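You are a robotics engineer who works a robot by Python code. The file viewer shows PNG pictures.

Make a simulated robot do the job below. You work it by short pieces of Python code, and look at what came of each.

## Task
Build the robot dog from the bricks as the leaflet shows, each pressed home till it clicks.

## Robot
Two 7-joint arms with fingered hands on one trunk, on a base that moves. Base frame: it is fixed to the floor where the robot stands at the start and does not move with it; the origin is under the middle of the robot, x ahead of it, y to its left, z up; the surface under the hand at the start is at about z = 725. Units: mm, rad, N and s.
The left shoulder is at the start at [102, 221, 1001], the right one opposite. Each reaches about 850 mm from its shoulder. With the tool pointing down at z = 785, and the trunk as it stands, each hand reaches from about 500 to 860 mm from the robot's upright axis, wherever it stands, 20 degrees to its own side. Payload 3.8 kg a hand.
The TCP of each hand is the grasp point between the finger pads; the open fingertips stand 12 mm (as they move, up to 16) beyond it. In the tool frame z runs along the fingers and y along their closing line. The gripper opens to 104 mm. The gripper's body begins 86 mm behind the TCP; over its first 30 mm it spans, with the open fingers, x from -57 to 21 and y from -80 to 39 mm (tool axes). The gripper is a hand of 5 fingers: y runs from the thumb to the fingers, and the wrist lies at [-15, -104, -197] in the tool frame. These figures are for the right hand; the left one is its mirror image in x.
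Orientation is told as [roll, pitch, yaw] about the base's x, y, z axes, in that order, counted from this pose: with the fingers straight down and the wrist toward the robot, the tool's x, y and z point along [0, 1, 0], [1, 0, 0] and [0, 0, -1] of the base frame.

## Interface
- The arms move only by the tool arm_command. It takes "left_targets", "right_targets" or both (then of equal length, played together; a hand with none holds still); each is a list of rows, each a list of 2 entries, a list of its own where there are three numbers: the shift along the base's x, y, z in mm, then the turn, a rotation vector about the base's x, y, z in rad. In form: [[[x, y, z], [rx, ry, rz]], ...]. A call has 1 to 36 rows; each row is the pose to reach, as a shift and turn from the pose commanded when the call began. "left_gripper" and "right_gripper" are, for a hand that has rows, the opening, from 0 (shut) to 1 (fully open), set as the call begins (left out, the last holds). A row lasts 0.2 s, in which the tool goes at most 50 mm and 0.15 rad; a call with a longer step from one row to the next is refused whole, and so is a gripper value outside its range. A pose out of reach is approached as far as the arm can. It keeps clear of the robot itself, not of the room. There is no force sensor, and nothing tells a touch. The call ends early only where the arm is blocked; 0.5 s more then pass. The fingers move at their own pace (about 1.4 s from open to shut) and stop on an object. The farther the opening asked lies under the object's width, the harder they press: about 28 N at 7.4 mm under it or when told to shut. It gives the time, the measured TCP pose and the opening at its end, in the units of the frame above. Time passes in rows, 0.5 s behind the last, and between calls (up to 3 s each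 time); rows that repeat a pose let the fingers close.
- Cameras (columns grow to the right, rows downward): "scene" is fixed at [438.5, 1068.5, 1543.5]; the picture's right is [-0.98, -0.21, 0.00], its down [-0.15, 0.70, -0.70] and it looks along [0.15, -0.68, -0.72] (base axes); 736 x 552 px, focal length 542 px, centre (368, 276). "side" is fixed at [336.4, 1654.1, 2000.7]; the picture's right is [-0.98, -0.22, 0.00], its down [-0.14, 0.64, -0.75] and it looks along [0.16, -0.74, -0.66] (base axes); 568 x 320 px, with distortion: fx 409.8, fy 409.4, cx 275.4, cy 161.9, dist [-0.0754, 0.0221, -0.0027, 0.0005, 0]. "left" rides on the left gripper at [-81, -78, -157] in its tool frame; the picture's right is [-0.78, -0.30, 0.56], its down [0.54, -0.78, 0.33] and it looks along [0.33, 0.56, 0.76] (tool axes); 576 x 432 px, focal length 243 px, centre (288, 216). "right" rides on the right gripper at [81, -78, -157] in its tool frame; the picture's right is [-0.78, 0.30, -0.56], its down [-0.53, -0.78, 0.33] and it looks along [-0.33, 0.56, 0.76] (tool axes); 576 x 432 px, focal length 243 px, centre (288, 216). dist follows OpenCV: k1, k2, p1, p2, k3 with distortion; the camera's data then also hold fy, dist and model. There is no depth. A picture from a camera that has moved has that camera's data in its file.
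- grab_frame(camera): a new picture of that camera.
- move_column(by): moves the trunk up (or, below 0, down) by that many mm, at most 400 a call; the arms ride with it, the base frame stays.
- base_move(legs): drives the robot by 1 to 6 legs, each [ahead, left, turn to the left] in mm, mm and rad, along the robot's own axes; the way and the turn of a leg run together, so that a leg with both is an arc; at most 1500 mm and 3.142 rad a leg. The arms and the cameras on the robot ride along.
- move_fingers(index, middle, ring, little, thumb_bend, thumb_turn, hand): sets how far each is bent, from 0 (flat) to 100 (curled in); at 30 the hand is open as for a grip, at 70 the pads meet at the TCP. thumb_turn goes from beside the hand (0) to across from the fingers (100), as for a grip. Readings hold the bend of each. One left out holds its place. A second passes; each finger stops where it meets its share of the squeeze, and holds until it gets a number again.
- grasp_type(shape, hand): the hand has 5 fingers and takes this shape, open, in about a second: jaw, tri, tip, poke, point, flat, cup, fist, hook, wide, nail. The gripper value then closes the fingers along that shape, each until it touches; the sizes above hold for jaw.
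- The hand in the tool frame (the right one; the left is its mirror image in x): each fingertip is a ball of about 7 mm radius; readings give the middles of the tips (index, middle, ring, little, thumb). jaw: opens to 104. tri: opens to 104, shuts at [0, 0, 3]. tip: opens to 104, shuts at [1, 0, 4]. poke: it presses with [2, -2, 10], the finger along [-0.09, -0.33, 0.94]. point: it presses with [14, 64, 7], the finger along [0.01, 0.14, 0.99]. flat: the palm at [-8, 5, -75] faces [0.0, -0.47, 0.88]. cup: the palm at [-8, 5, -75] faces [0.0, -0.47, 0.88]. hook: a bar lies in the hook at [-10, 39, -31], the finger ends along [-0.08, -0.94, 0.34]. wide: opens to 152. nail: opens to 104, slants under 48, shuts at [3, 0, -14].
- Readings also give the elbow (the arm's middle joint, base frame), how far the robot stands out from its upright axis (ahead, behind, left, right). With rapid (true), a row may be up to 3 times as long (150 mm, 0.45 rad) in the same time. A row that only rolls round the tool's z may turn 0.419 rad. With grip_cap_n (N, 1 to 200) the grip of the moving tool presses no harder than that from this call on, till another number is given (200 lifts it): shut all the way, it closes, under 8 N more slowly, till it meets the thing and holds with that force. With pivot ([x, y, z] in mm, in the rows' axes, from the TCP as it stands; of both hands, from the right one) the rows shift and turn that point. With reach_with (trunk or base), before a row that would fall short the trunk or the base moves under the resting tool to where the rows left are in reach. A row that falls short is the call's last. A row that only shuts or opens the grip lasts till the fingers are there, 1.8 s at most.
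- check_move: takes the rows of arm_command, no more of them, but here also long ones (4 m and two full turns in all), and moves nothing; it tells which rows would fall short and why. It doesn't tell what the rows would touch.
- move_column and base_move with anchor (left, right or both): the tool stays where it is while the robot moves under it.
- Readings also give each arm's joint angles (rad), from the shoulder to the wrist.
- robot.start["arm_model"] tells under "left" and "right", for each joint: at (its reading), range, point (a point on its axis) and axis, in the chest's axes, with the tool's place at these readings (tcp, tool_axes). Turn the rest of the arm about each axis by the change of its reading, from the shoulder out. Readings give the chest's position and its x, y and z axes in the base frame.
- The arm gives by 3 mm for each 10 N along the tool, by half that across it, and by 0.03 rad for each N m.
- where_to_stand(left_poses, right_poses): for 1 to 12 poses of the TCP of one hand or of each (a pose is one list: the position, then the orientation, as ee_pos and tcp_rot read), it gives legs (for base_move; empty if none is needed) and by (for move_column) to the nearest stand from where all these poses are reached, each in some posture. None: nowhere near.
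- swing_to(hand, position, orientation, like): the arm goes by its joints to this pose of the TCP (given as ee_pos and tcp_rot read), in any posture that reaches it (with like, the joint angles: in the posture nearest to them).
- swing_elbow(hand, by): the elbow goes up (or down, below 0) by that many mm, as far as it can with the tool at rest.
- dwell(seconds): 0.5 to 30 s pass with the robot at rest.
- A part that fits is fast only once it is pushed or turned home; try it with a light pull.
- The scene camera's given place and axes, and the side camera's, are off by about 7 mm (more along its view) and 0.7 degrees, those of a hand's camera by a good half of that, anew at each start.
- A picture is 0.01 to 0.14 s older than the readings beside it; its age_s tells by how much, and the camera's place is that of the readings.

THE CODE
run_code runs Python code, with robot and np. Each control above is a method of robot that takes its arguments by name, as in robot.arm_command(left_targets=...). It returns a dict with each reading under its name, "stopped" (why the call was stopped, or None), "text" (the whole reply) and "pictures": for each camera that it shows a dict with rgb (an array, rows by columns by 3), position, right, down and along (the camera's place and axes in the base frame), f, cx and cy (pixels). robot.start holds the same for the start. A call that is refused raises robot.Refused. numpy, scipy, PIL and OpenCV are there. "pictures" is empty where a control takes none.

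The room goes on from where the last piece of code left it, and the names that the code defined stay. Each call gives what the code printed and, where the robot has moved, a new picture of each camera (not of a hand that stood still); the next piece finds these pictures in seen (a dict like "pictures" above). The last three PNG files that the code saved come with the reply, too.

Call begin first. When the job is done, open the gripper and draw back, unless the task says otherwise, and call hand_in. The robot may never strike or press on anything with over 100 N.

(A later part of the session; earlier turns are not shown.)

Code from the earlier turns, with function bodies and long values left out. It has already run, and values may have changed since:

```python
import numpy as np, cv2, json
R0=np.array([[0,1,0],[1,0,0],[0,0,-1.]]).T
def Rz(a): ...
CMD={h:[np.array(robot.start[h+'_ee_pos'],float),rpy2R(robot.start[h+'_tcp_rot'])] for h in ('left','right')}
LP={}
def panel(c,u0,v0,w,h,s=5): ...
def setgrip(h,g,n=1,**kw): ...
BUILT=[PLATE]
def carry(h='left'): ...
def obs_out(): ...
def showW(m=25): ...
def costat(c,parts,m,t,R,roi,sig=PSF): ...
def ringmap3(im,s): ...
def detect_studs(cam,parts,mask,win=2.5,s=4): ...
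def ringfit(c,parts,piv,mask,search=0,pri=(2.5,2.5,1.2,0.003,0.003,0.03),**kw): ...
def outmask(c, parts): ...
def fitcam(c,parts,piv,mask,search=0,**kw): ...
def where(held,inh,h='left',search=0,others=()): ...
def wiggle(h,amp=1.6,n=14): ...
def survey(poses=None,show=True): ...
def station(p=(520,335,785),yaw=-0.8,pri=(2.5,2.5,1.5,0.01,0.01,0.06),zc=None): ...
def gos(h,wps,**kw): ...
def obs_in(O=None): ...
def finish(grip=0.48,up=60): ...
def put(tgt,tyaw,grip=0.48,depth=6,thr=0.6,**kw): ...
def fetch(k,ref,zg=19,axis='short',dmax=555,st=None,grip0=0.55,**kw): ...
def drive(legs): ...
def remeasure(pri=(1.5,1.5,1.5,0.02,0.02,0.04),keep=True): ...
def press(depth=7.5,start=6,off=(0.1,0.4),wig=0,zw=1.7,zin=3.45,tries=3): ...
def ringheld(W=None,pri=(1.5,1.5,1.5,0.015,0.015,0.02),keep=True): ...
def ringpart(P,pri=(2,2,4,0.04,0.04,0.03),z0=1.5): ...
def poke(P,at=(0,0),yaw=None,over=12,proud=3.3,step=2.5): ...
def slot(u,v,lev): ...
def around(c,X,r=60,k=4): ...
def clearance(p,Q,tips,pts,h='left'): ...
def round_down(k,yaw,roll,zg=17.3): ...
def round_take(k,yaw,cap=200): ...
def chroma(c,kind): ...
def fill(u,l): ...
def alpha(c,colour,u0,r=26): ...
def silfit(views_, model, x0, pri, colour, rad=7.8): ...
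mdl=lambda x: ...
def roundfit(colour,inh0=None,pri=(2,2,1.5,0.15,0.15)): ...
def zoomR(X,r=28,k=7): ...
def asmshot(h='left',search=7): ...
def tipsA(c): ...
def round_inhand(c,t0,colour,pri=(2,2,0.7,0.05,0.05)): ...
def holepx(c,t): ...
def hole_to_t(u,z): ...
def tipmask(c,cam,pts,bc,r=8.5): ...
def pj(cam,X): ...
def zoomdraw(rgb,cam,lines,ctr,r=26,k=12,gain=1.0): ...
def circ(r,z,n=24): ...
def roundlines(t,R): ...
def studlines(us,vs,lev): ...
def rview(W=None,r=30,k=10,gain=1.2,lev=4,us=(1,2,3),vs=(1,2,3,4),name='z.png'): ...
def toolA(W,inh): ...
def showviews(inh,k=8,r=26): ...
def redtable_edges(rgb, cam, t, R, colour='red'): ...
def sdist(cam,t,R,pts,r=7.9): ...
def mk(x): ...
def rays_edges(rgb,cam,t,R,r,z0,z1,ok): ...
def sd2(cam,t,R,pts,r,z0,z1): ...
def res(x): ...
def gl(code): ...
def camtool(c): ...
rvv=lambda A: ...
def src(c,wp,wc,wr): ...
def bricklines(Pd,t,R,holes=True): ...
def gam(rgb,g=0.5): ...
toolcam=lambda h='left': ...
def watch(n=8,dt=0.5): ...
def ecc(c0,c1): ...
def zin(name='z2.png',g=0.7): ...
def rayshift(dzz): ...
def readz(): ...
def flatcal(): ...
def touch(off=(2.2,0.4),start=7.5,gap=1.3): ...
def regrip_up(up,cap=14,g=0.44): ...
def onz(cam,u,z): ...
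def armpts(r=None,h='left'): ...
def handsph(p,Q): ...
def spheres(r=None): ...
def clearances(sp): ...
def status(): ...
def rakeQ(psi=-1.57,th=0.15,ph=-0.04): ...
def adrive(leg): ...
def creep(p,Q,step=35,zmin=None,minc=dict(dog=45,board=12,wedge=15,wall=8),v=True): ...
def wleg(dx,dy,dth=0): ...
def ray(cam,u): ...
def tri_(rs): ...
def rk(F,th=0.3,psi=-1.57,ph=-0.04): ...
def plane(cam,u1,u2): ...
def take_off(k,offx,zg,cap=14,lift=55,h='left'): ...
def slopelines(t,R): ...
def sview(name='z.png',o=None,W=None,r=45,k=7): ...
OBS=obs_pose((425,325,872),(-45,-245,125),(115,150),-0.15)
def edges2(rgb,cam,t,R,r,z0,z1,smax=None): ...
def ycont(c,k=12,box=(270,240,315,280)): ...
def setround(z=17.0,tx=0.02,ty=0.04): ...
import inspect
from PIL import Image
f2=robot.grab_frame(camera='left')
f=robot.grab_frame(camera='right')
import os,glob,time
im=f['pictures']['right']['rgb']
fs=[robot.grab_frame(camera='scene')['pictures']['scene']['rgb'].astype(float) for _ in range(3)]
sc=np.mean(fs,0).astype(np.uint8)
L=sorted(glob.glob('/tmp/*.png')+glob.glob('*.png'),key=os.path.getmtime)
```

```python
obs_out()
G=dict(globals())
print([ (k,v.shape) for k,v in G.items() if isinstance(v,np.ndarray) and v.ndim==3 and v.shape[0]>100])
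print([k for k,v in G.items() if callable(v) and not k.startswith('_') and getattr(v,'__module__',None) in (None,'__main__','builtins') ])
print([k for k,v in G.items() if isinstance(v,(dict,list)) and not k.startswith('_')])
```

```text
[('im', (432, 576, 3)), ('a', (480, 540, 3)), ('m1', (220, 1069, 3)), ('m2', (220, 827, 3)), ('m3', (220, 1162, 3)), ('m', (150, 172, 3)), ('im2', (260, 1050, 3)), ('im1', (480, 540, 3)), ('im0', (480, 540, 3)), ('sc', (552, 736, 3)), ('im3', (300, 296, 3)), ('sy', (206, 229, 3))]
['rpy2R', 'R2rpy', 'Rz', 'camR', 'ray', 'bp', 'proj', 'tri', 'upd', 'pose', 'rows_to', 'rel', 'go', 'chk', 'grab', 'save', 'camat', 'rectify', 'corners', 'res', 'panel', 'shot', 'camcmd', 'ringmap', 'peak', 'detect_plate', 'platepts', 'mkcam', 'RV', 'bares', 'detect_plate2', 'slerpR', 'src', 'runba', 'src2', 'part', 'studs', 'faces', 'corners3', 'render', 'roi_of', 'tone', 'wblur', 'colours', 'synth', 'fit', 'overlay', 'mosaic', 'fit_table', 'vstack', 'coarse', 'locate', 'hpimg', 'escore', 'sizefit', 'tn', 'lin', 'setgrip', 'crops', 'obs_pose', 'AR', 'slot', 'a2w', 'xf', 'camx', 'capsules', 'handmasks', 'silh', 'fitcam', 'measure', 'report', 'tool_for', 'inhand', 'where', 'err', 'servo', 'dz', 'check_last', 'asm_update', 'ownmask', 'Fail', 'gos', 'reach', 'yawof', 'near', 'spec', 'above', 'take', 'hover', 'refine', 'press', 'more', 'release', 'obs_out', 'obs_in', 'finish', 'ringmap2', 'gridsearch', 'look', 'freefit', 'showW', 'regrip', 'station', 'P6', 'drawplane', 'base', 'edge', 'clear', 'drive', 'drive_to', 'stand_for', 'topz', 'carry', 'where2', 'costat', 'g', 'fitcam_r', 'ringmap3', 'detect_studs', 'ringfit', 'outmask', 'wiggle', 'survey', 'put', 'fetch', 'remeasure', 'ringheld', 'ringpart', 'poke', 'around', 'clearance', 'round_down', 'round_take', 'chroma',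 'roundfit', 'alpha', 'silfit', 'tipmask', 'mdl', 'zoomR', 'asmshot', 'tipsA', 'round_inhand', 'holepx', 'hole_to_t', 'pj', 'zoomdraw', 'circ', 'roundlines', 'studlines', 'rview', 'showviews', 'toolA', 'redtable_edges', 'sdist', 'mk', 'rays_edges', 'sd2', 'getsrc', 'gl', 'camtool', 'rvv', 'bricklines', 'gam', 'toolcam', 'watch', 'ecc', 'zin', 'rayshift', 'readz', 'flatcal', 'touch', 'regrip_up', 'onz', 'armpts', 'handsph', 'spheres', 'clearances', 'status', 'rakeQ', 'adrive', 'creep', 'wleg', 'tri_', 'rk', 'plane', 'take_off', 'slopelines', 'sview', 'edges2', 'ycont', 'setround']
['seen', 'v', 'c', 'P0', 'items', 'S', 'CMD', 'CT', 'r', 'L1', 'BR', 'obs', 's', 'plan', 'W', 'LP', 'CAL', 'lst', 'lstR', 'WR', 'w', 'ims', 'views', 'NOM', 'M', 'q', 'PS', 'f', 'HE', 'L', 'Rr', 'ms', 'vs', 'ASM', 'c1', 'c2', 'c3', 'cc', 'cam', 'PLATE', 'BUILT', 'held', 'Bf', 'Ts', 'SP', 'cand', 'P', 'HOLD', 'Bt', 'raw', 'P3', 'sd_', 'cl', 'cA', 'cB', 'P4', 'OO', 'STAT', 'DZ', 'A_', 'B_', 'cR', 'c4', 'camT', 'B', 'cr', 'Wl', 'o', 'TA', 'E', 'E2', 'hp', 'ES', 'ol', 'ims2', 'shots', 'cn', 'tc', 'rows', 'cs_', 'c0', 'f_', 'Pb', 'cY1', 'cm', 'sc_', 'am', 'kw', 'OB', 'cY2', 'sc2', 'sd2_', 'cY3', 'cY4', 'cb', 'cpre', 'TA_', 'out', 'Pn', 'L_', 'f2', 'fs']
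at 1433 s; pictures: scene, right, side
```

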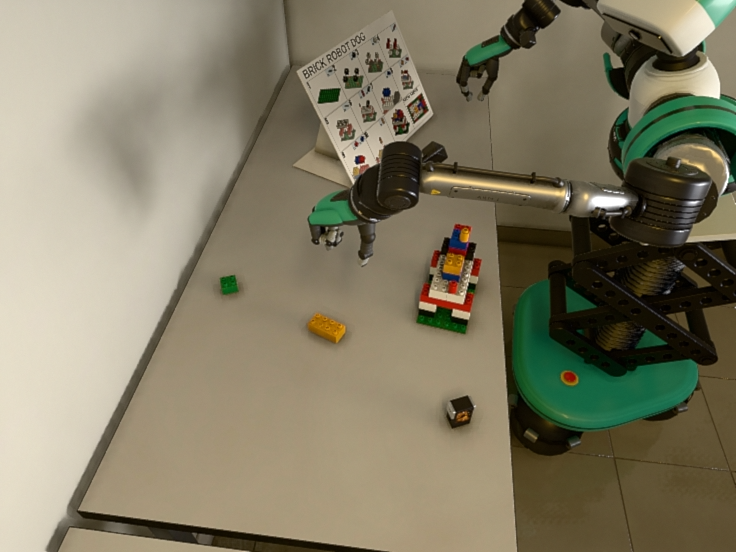

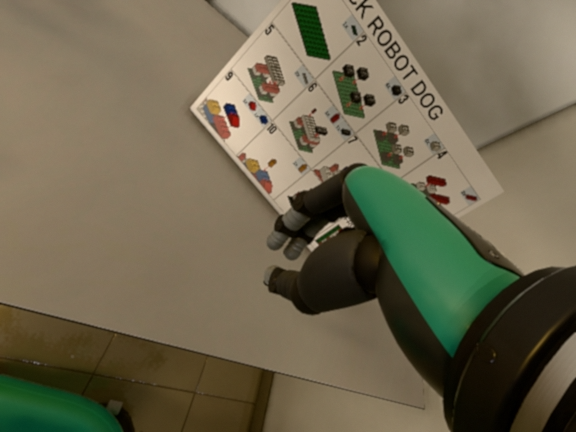

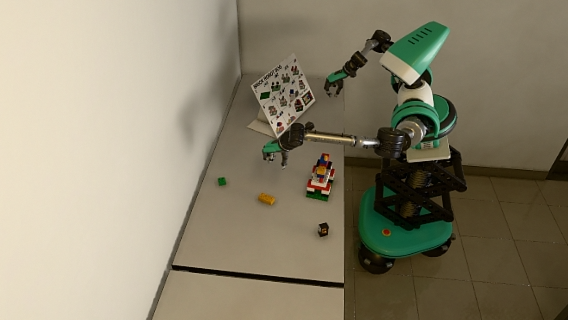

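```python
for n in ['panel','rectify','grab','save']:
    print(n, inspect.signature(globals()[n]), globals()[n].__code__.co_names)
def desc(v,d=0):
    if isinstance(v,dict): return {k:desc(x,d+1) for k,x in list(v.items())[:40]} if d<1 else 'dict('+','.join(map(str,list(v.keys())[:8]))+')'
    if isinstance(v,list): return [desc(x,d+1) for x in v[:12]] if d<1 else 'list%d'%len(v)
    if isinstance(v,np.ndarray): return 'arr'+str(v.shape)
    return str(v)[:40]
for k in ['S','L1','LP','PS','P0','BR','plan']:
    print(k,desc(globals()[k]))
print([(b.get('name'),) if isinstance(b,dict) else b for b in BUILT][:30])
```

```text
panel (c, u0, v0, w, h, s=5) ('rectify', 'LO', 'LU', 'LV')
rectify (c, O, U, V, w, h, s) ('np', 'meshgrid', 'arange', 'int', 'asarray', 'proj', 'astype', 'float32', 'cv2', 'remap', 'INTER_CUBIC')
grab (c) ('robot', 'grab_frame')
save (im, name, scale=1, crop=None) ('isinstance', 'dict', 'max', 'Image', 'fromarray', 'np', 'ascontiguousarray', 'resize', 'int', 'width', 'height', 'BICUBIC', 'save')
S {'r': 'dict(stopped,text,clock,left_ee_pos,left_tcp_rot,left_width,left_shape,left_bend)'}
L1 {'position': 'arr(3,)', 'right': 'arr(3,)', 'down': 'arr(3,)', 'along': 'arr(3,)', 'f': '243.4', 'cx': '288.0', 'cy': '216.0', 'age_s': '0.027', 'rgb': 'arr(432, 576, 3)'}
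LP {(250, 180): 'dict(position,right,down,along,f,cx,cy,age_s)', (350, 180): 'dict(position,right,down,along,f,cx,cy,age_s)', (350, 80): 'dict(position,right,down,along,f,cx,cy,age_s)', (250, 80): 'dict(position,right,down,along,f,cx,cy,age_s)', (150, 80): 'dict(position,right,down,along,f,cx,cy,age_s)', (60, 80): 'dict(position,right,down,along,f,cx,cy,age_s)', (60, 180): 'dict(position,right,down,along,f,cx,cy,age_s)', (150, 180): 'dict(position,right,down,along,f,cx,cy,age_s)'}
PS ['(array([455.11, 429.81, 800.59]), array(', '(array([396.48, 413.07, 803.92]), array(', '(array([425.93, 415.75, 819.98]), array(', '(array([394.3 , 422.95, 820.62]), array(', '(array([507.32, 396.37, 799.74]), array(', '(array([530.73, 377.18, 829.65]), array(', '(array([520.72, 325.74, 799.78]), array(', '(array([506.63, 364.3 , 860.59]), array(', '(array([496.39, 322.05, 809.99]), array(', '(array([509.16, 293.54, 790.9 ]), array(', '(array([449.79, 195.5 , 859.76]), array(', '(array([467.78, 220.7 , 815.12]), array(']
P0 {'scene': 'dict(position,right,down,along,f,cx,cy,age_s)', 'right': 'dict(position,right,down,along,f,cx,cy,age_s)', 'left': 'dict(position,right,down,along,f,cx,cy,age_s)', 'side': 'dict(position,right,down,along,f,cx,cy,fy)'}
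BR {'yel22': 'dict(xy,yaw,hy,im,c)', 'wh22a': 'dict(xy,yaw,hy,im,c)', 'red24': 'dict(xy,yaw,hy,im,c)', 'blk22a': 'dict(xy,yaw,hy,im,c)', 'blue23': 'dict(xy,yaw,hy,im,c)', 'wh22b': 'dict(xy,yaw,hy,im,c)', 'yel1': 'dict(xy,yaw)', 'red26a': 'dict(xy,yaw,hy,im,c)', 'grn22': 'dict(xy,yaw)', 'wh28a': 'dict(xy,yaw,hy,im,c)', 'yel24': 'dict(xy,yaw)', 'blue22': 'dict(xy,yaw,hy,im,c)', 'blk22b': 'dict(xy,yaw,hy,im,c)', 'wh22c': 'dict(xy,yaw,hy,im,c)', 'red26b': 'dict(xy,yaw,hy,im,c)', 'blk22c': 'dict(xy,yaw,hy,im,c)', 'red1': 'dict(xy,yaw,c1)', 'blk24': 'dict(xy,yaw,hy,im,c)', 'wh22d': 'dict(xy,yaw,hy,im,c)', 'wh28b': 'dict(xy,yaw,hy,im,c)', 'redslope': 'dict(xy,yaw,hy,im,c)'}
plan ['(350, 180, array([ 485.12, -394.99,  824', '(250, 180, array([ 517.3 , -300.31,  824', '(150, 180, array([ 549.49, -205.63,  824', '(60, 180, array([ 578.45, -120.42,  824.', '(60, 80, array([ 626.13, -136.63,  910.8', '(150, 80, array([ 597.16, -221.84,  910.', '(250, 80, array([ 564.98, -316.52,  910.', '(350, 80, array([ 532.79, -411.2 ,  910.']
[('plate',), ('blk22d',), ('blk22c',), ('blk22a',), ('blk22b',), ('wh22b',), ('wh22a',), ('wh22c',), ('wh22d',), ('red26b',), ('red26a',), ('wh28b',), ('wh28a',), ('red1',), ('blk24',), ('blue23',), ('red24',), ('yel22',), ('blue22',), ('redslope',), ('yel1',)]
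at 1433 s; pictures: none, as the robot has not moved
```

```python
def best(keys,u0,v0,w,h,s,name):
    ims_=[panel(LP[k],u0,v0,w,h,s) for k in keys]
    Image.fromarray(np.hstack(ims_)).save(name)
best([(350,180)],190,160,220,130,6,'/tmp/lf_a.png')
best([(150,180)],0,160,220,130,6,'/tmp/lf_b.png')
im=f2['pictures']['left']['rgb']
Image.fromarray(im[170:370,350:550]).resize((1000,1000),Image.BICUBIC).save('/tmp/top.png')
```

```text
at 1433 s; pictures: lf_a.png, lf_b.png, top.png
```

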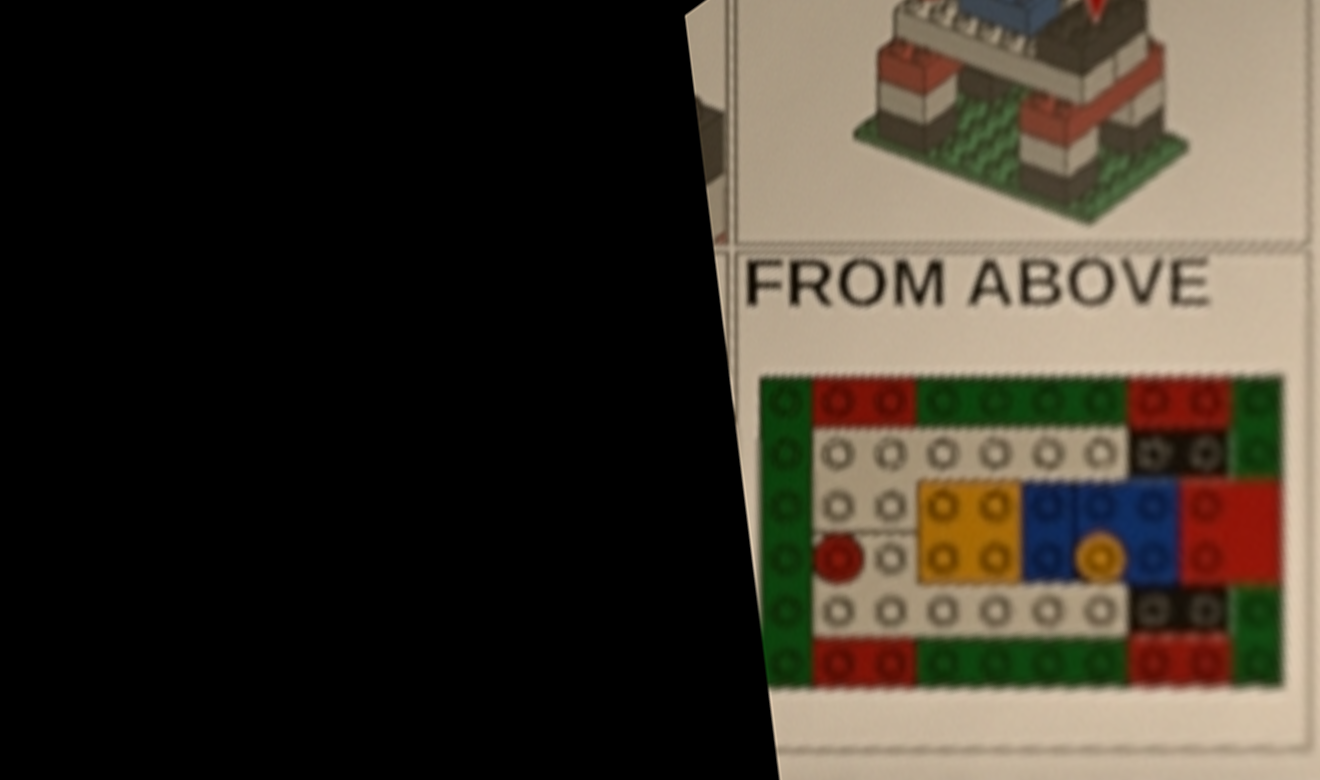

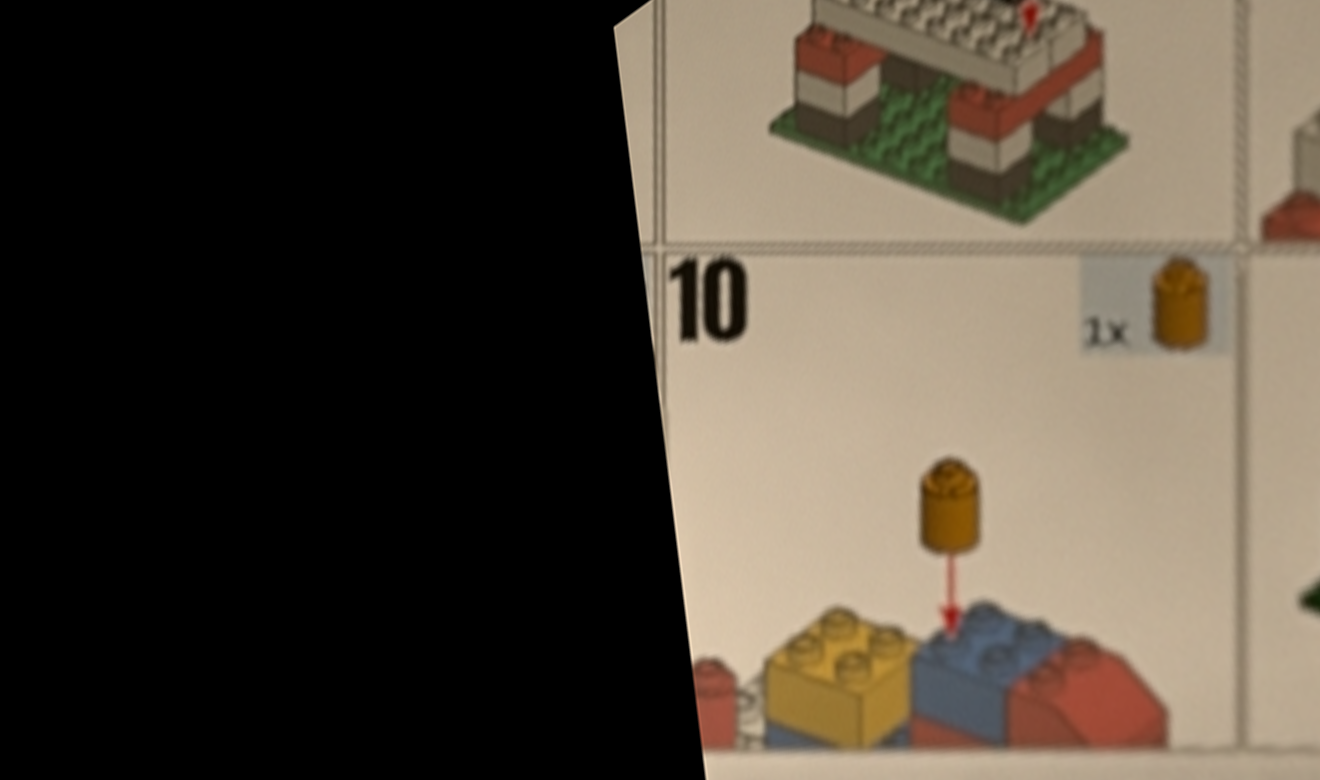

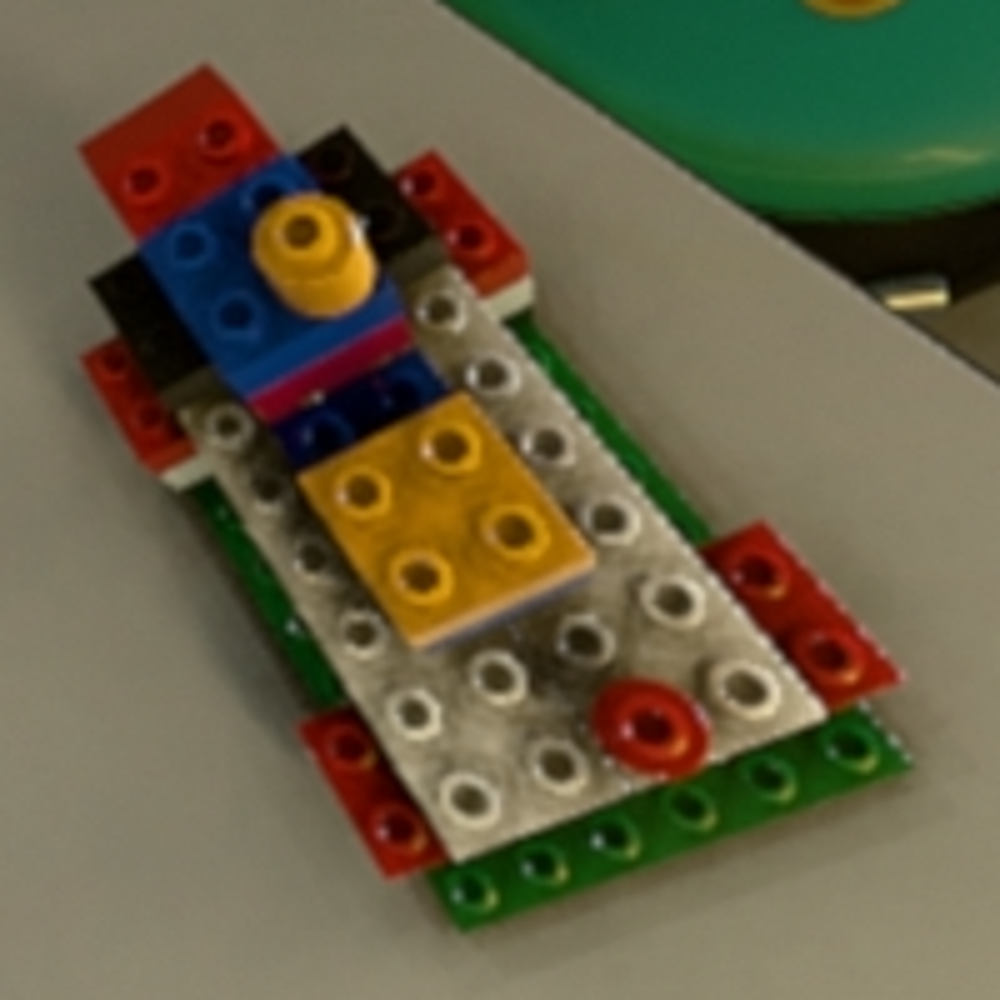

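```python
creep([560,560,1000],Rz(-0.2)@R0,step=45,v=False)
setgrip('left',1.0,3)
setgrip('right',1.0,3)
r=robot.dwell(seconds=2)
status()
print(r['left_width'],r['right_width'],r['left_ee_pos'],r['right_ee_pos'])
sc=robot.grab_frame(camera='scene')['pictures']['scene']['rgb']
Image.fromarray(sc[215:345,400:500]).resize((800,1040),Image.BICUBIC).save('/tmp/z_final.png')
```

```text
elbow [ 162.  478. 1116.] wrist [ 460.  594. 1197.] tcp [ 560.5  558.  1000.5] {'board': (582, 'knuckle'), 'wedge': (666, 'knuckle'), 'dog': (282, 'upper'), 'wall': (349, 'knuckle')} [-0.24  1.95  0.65  1.05  2.12 -1.22 -0.5 ]
103.3 103.9 [560.5, 558.0, 1000.5] [448.3, -131.6, 921.7]
at 1440 s; pictures: scene, right, left, side, z_final.png
```

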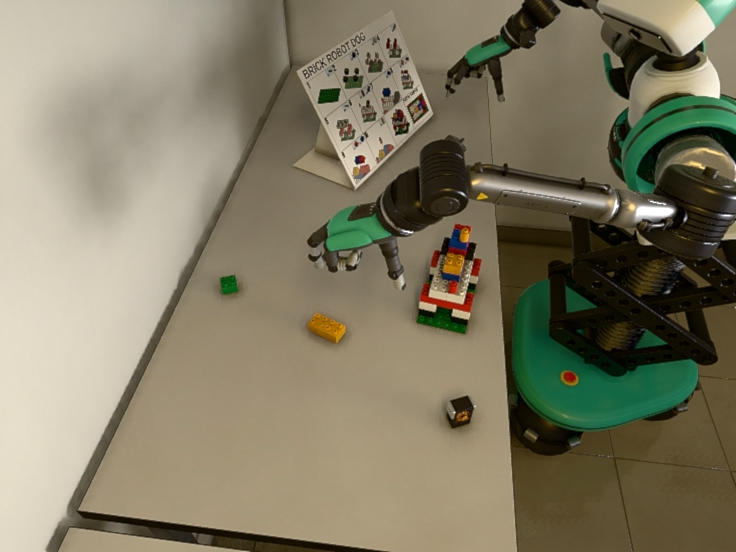

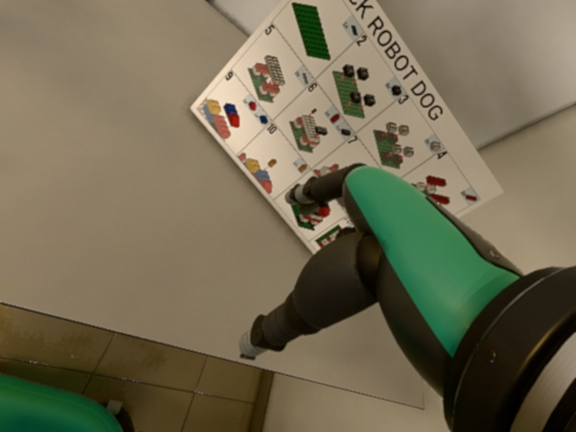

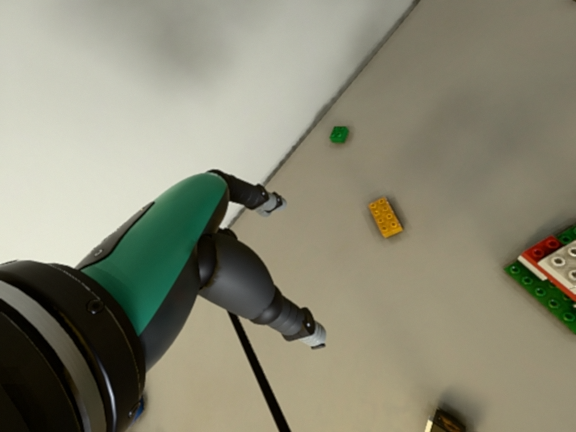

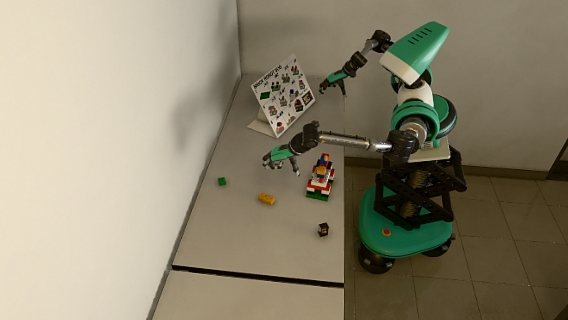

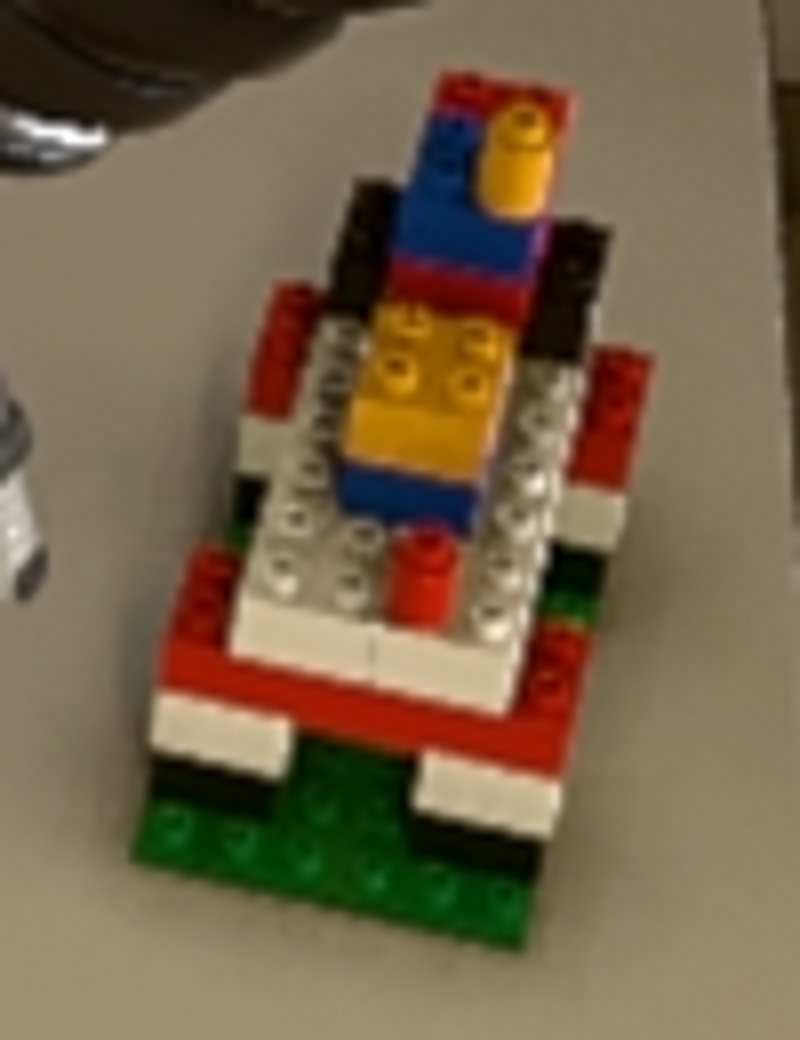

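Request:
hand_in()

```text
Handed in.
```

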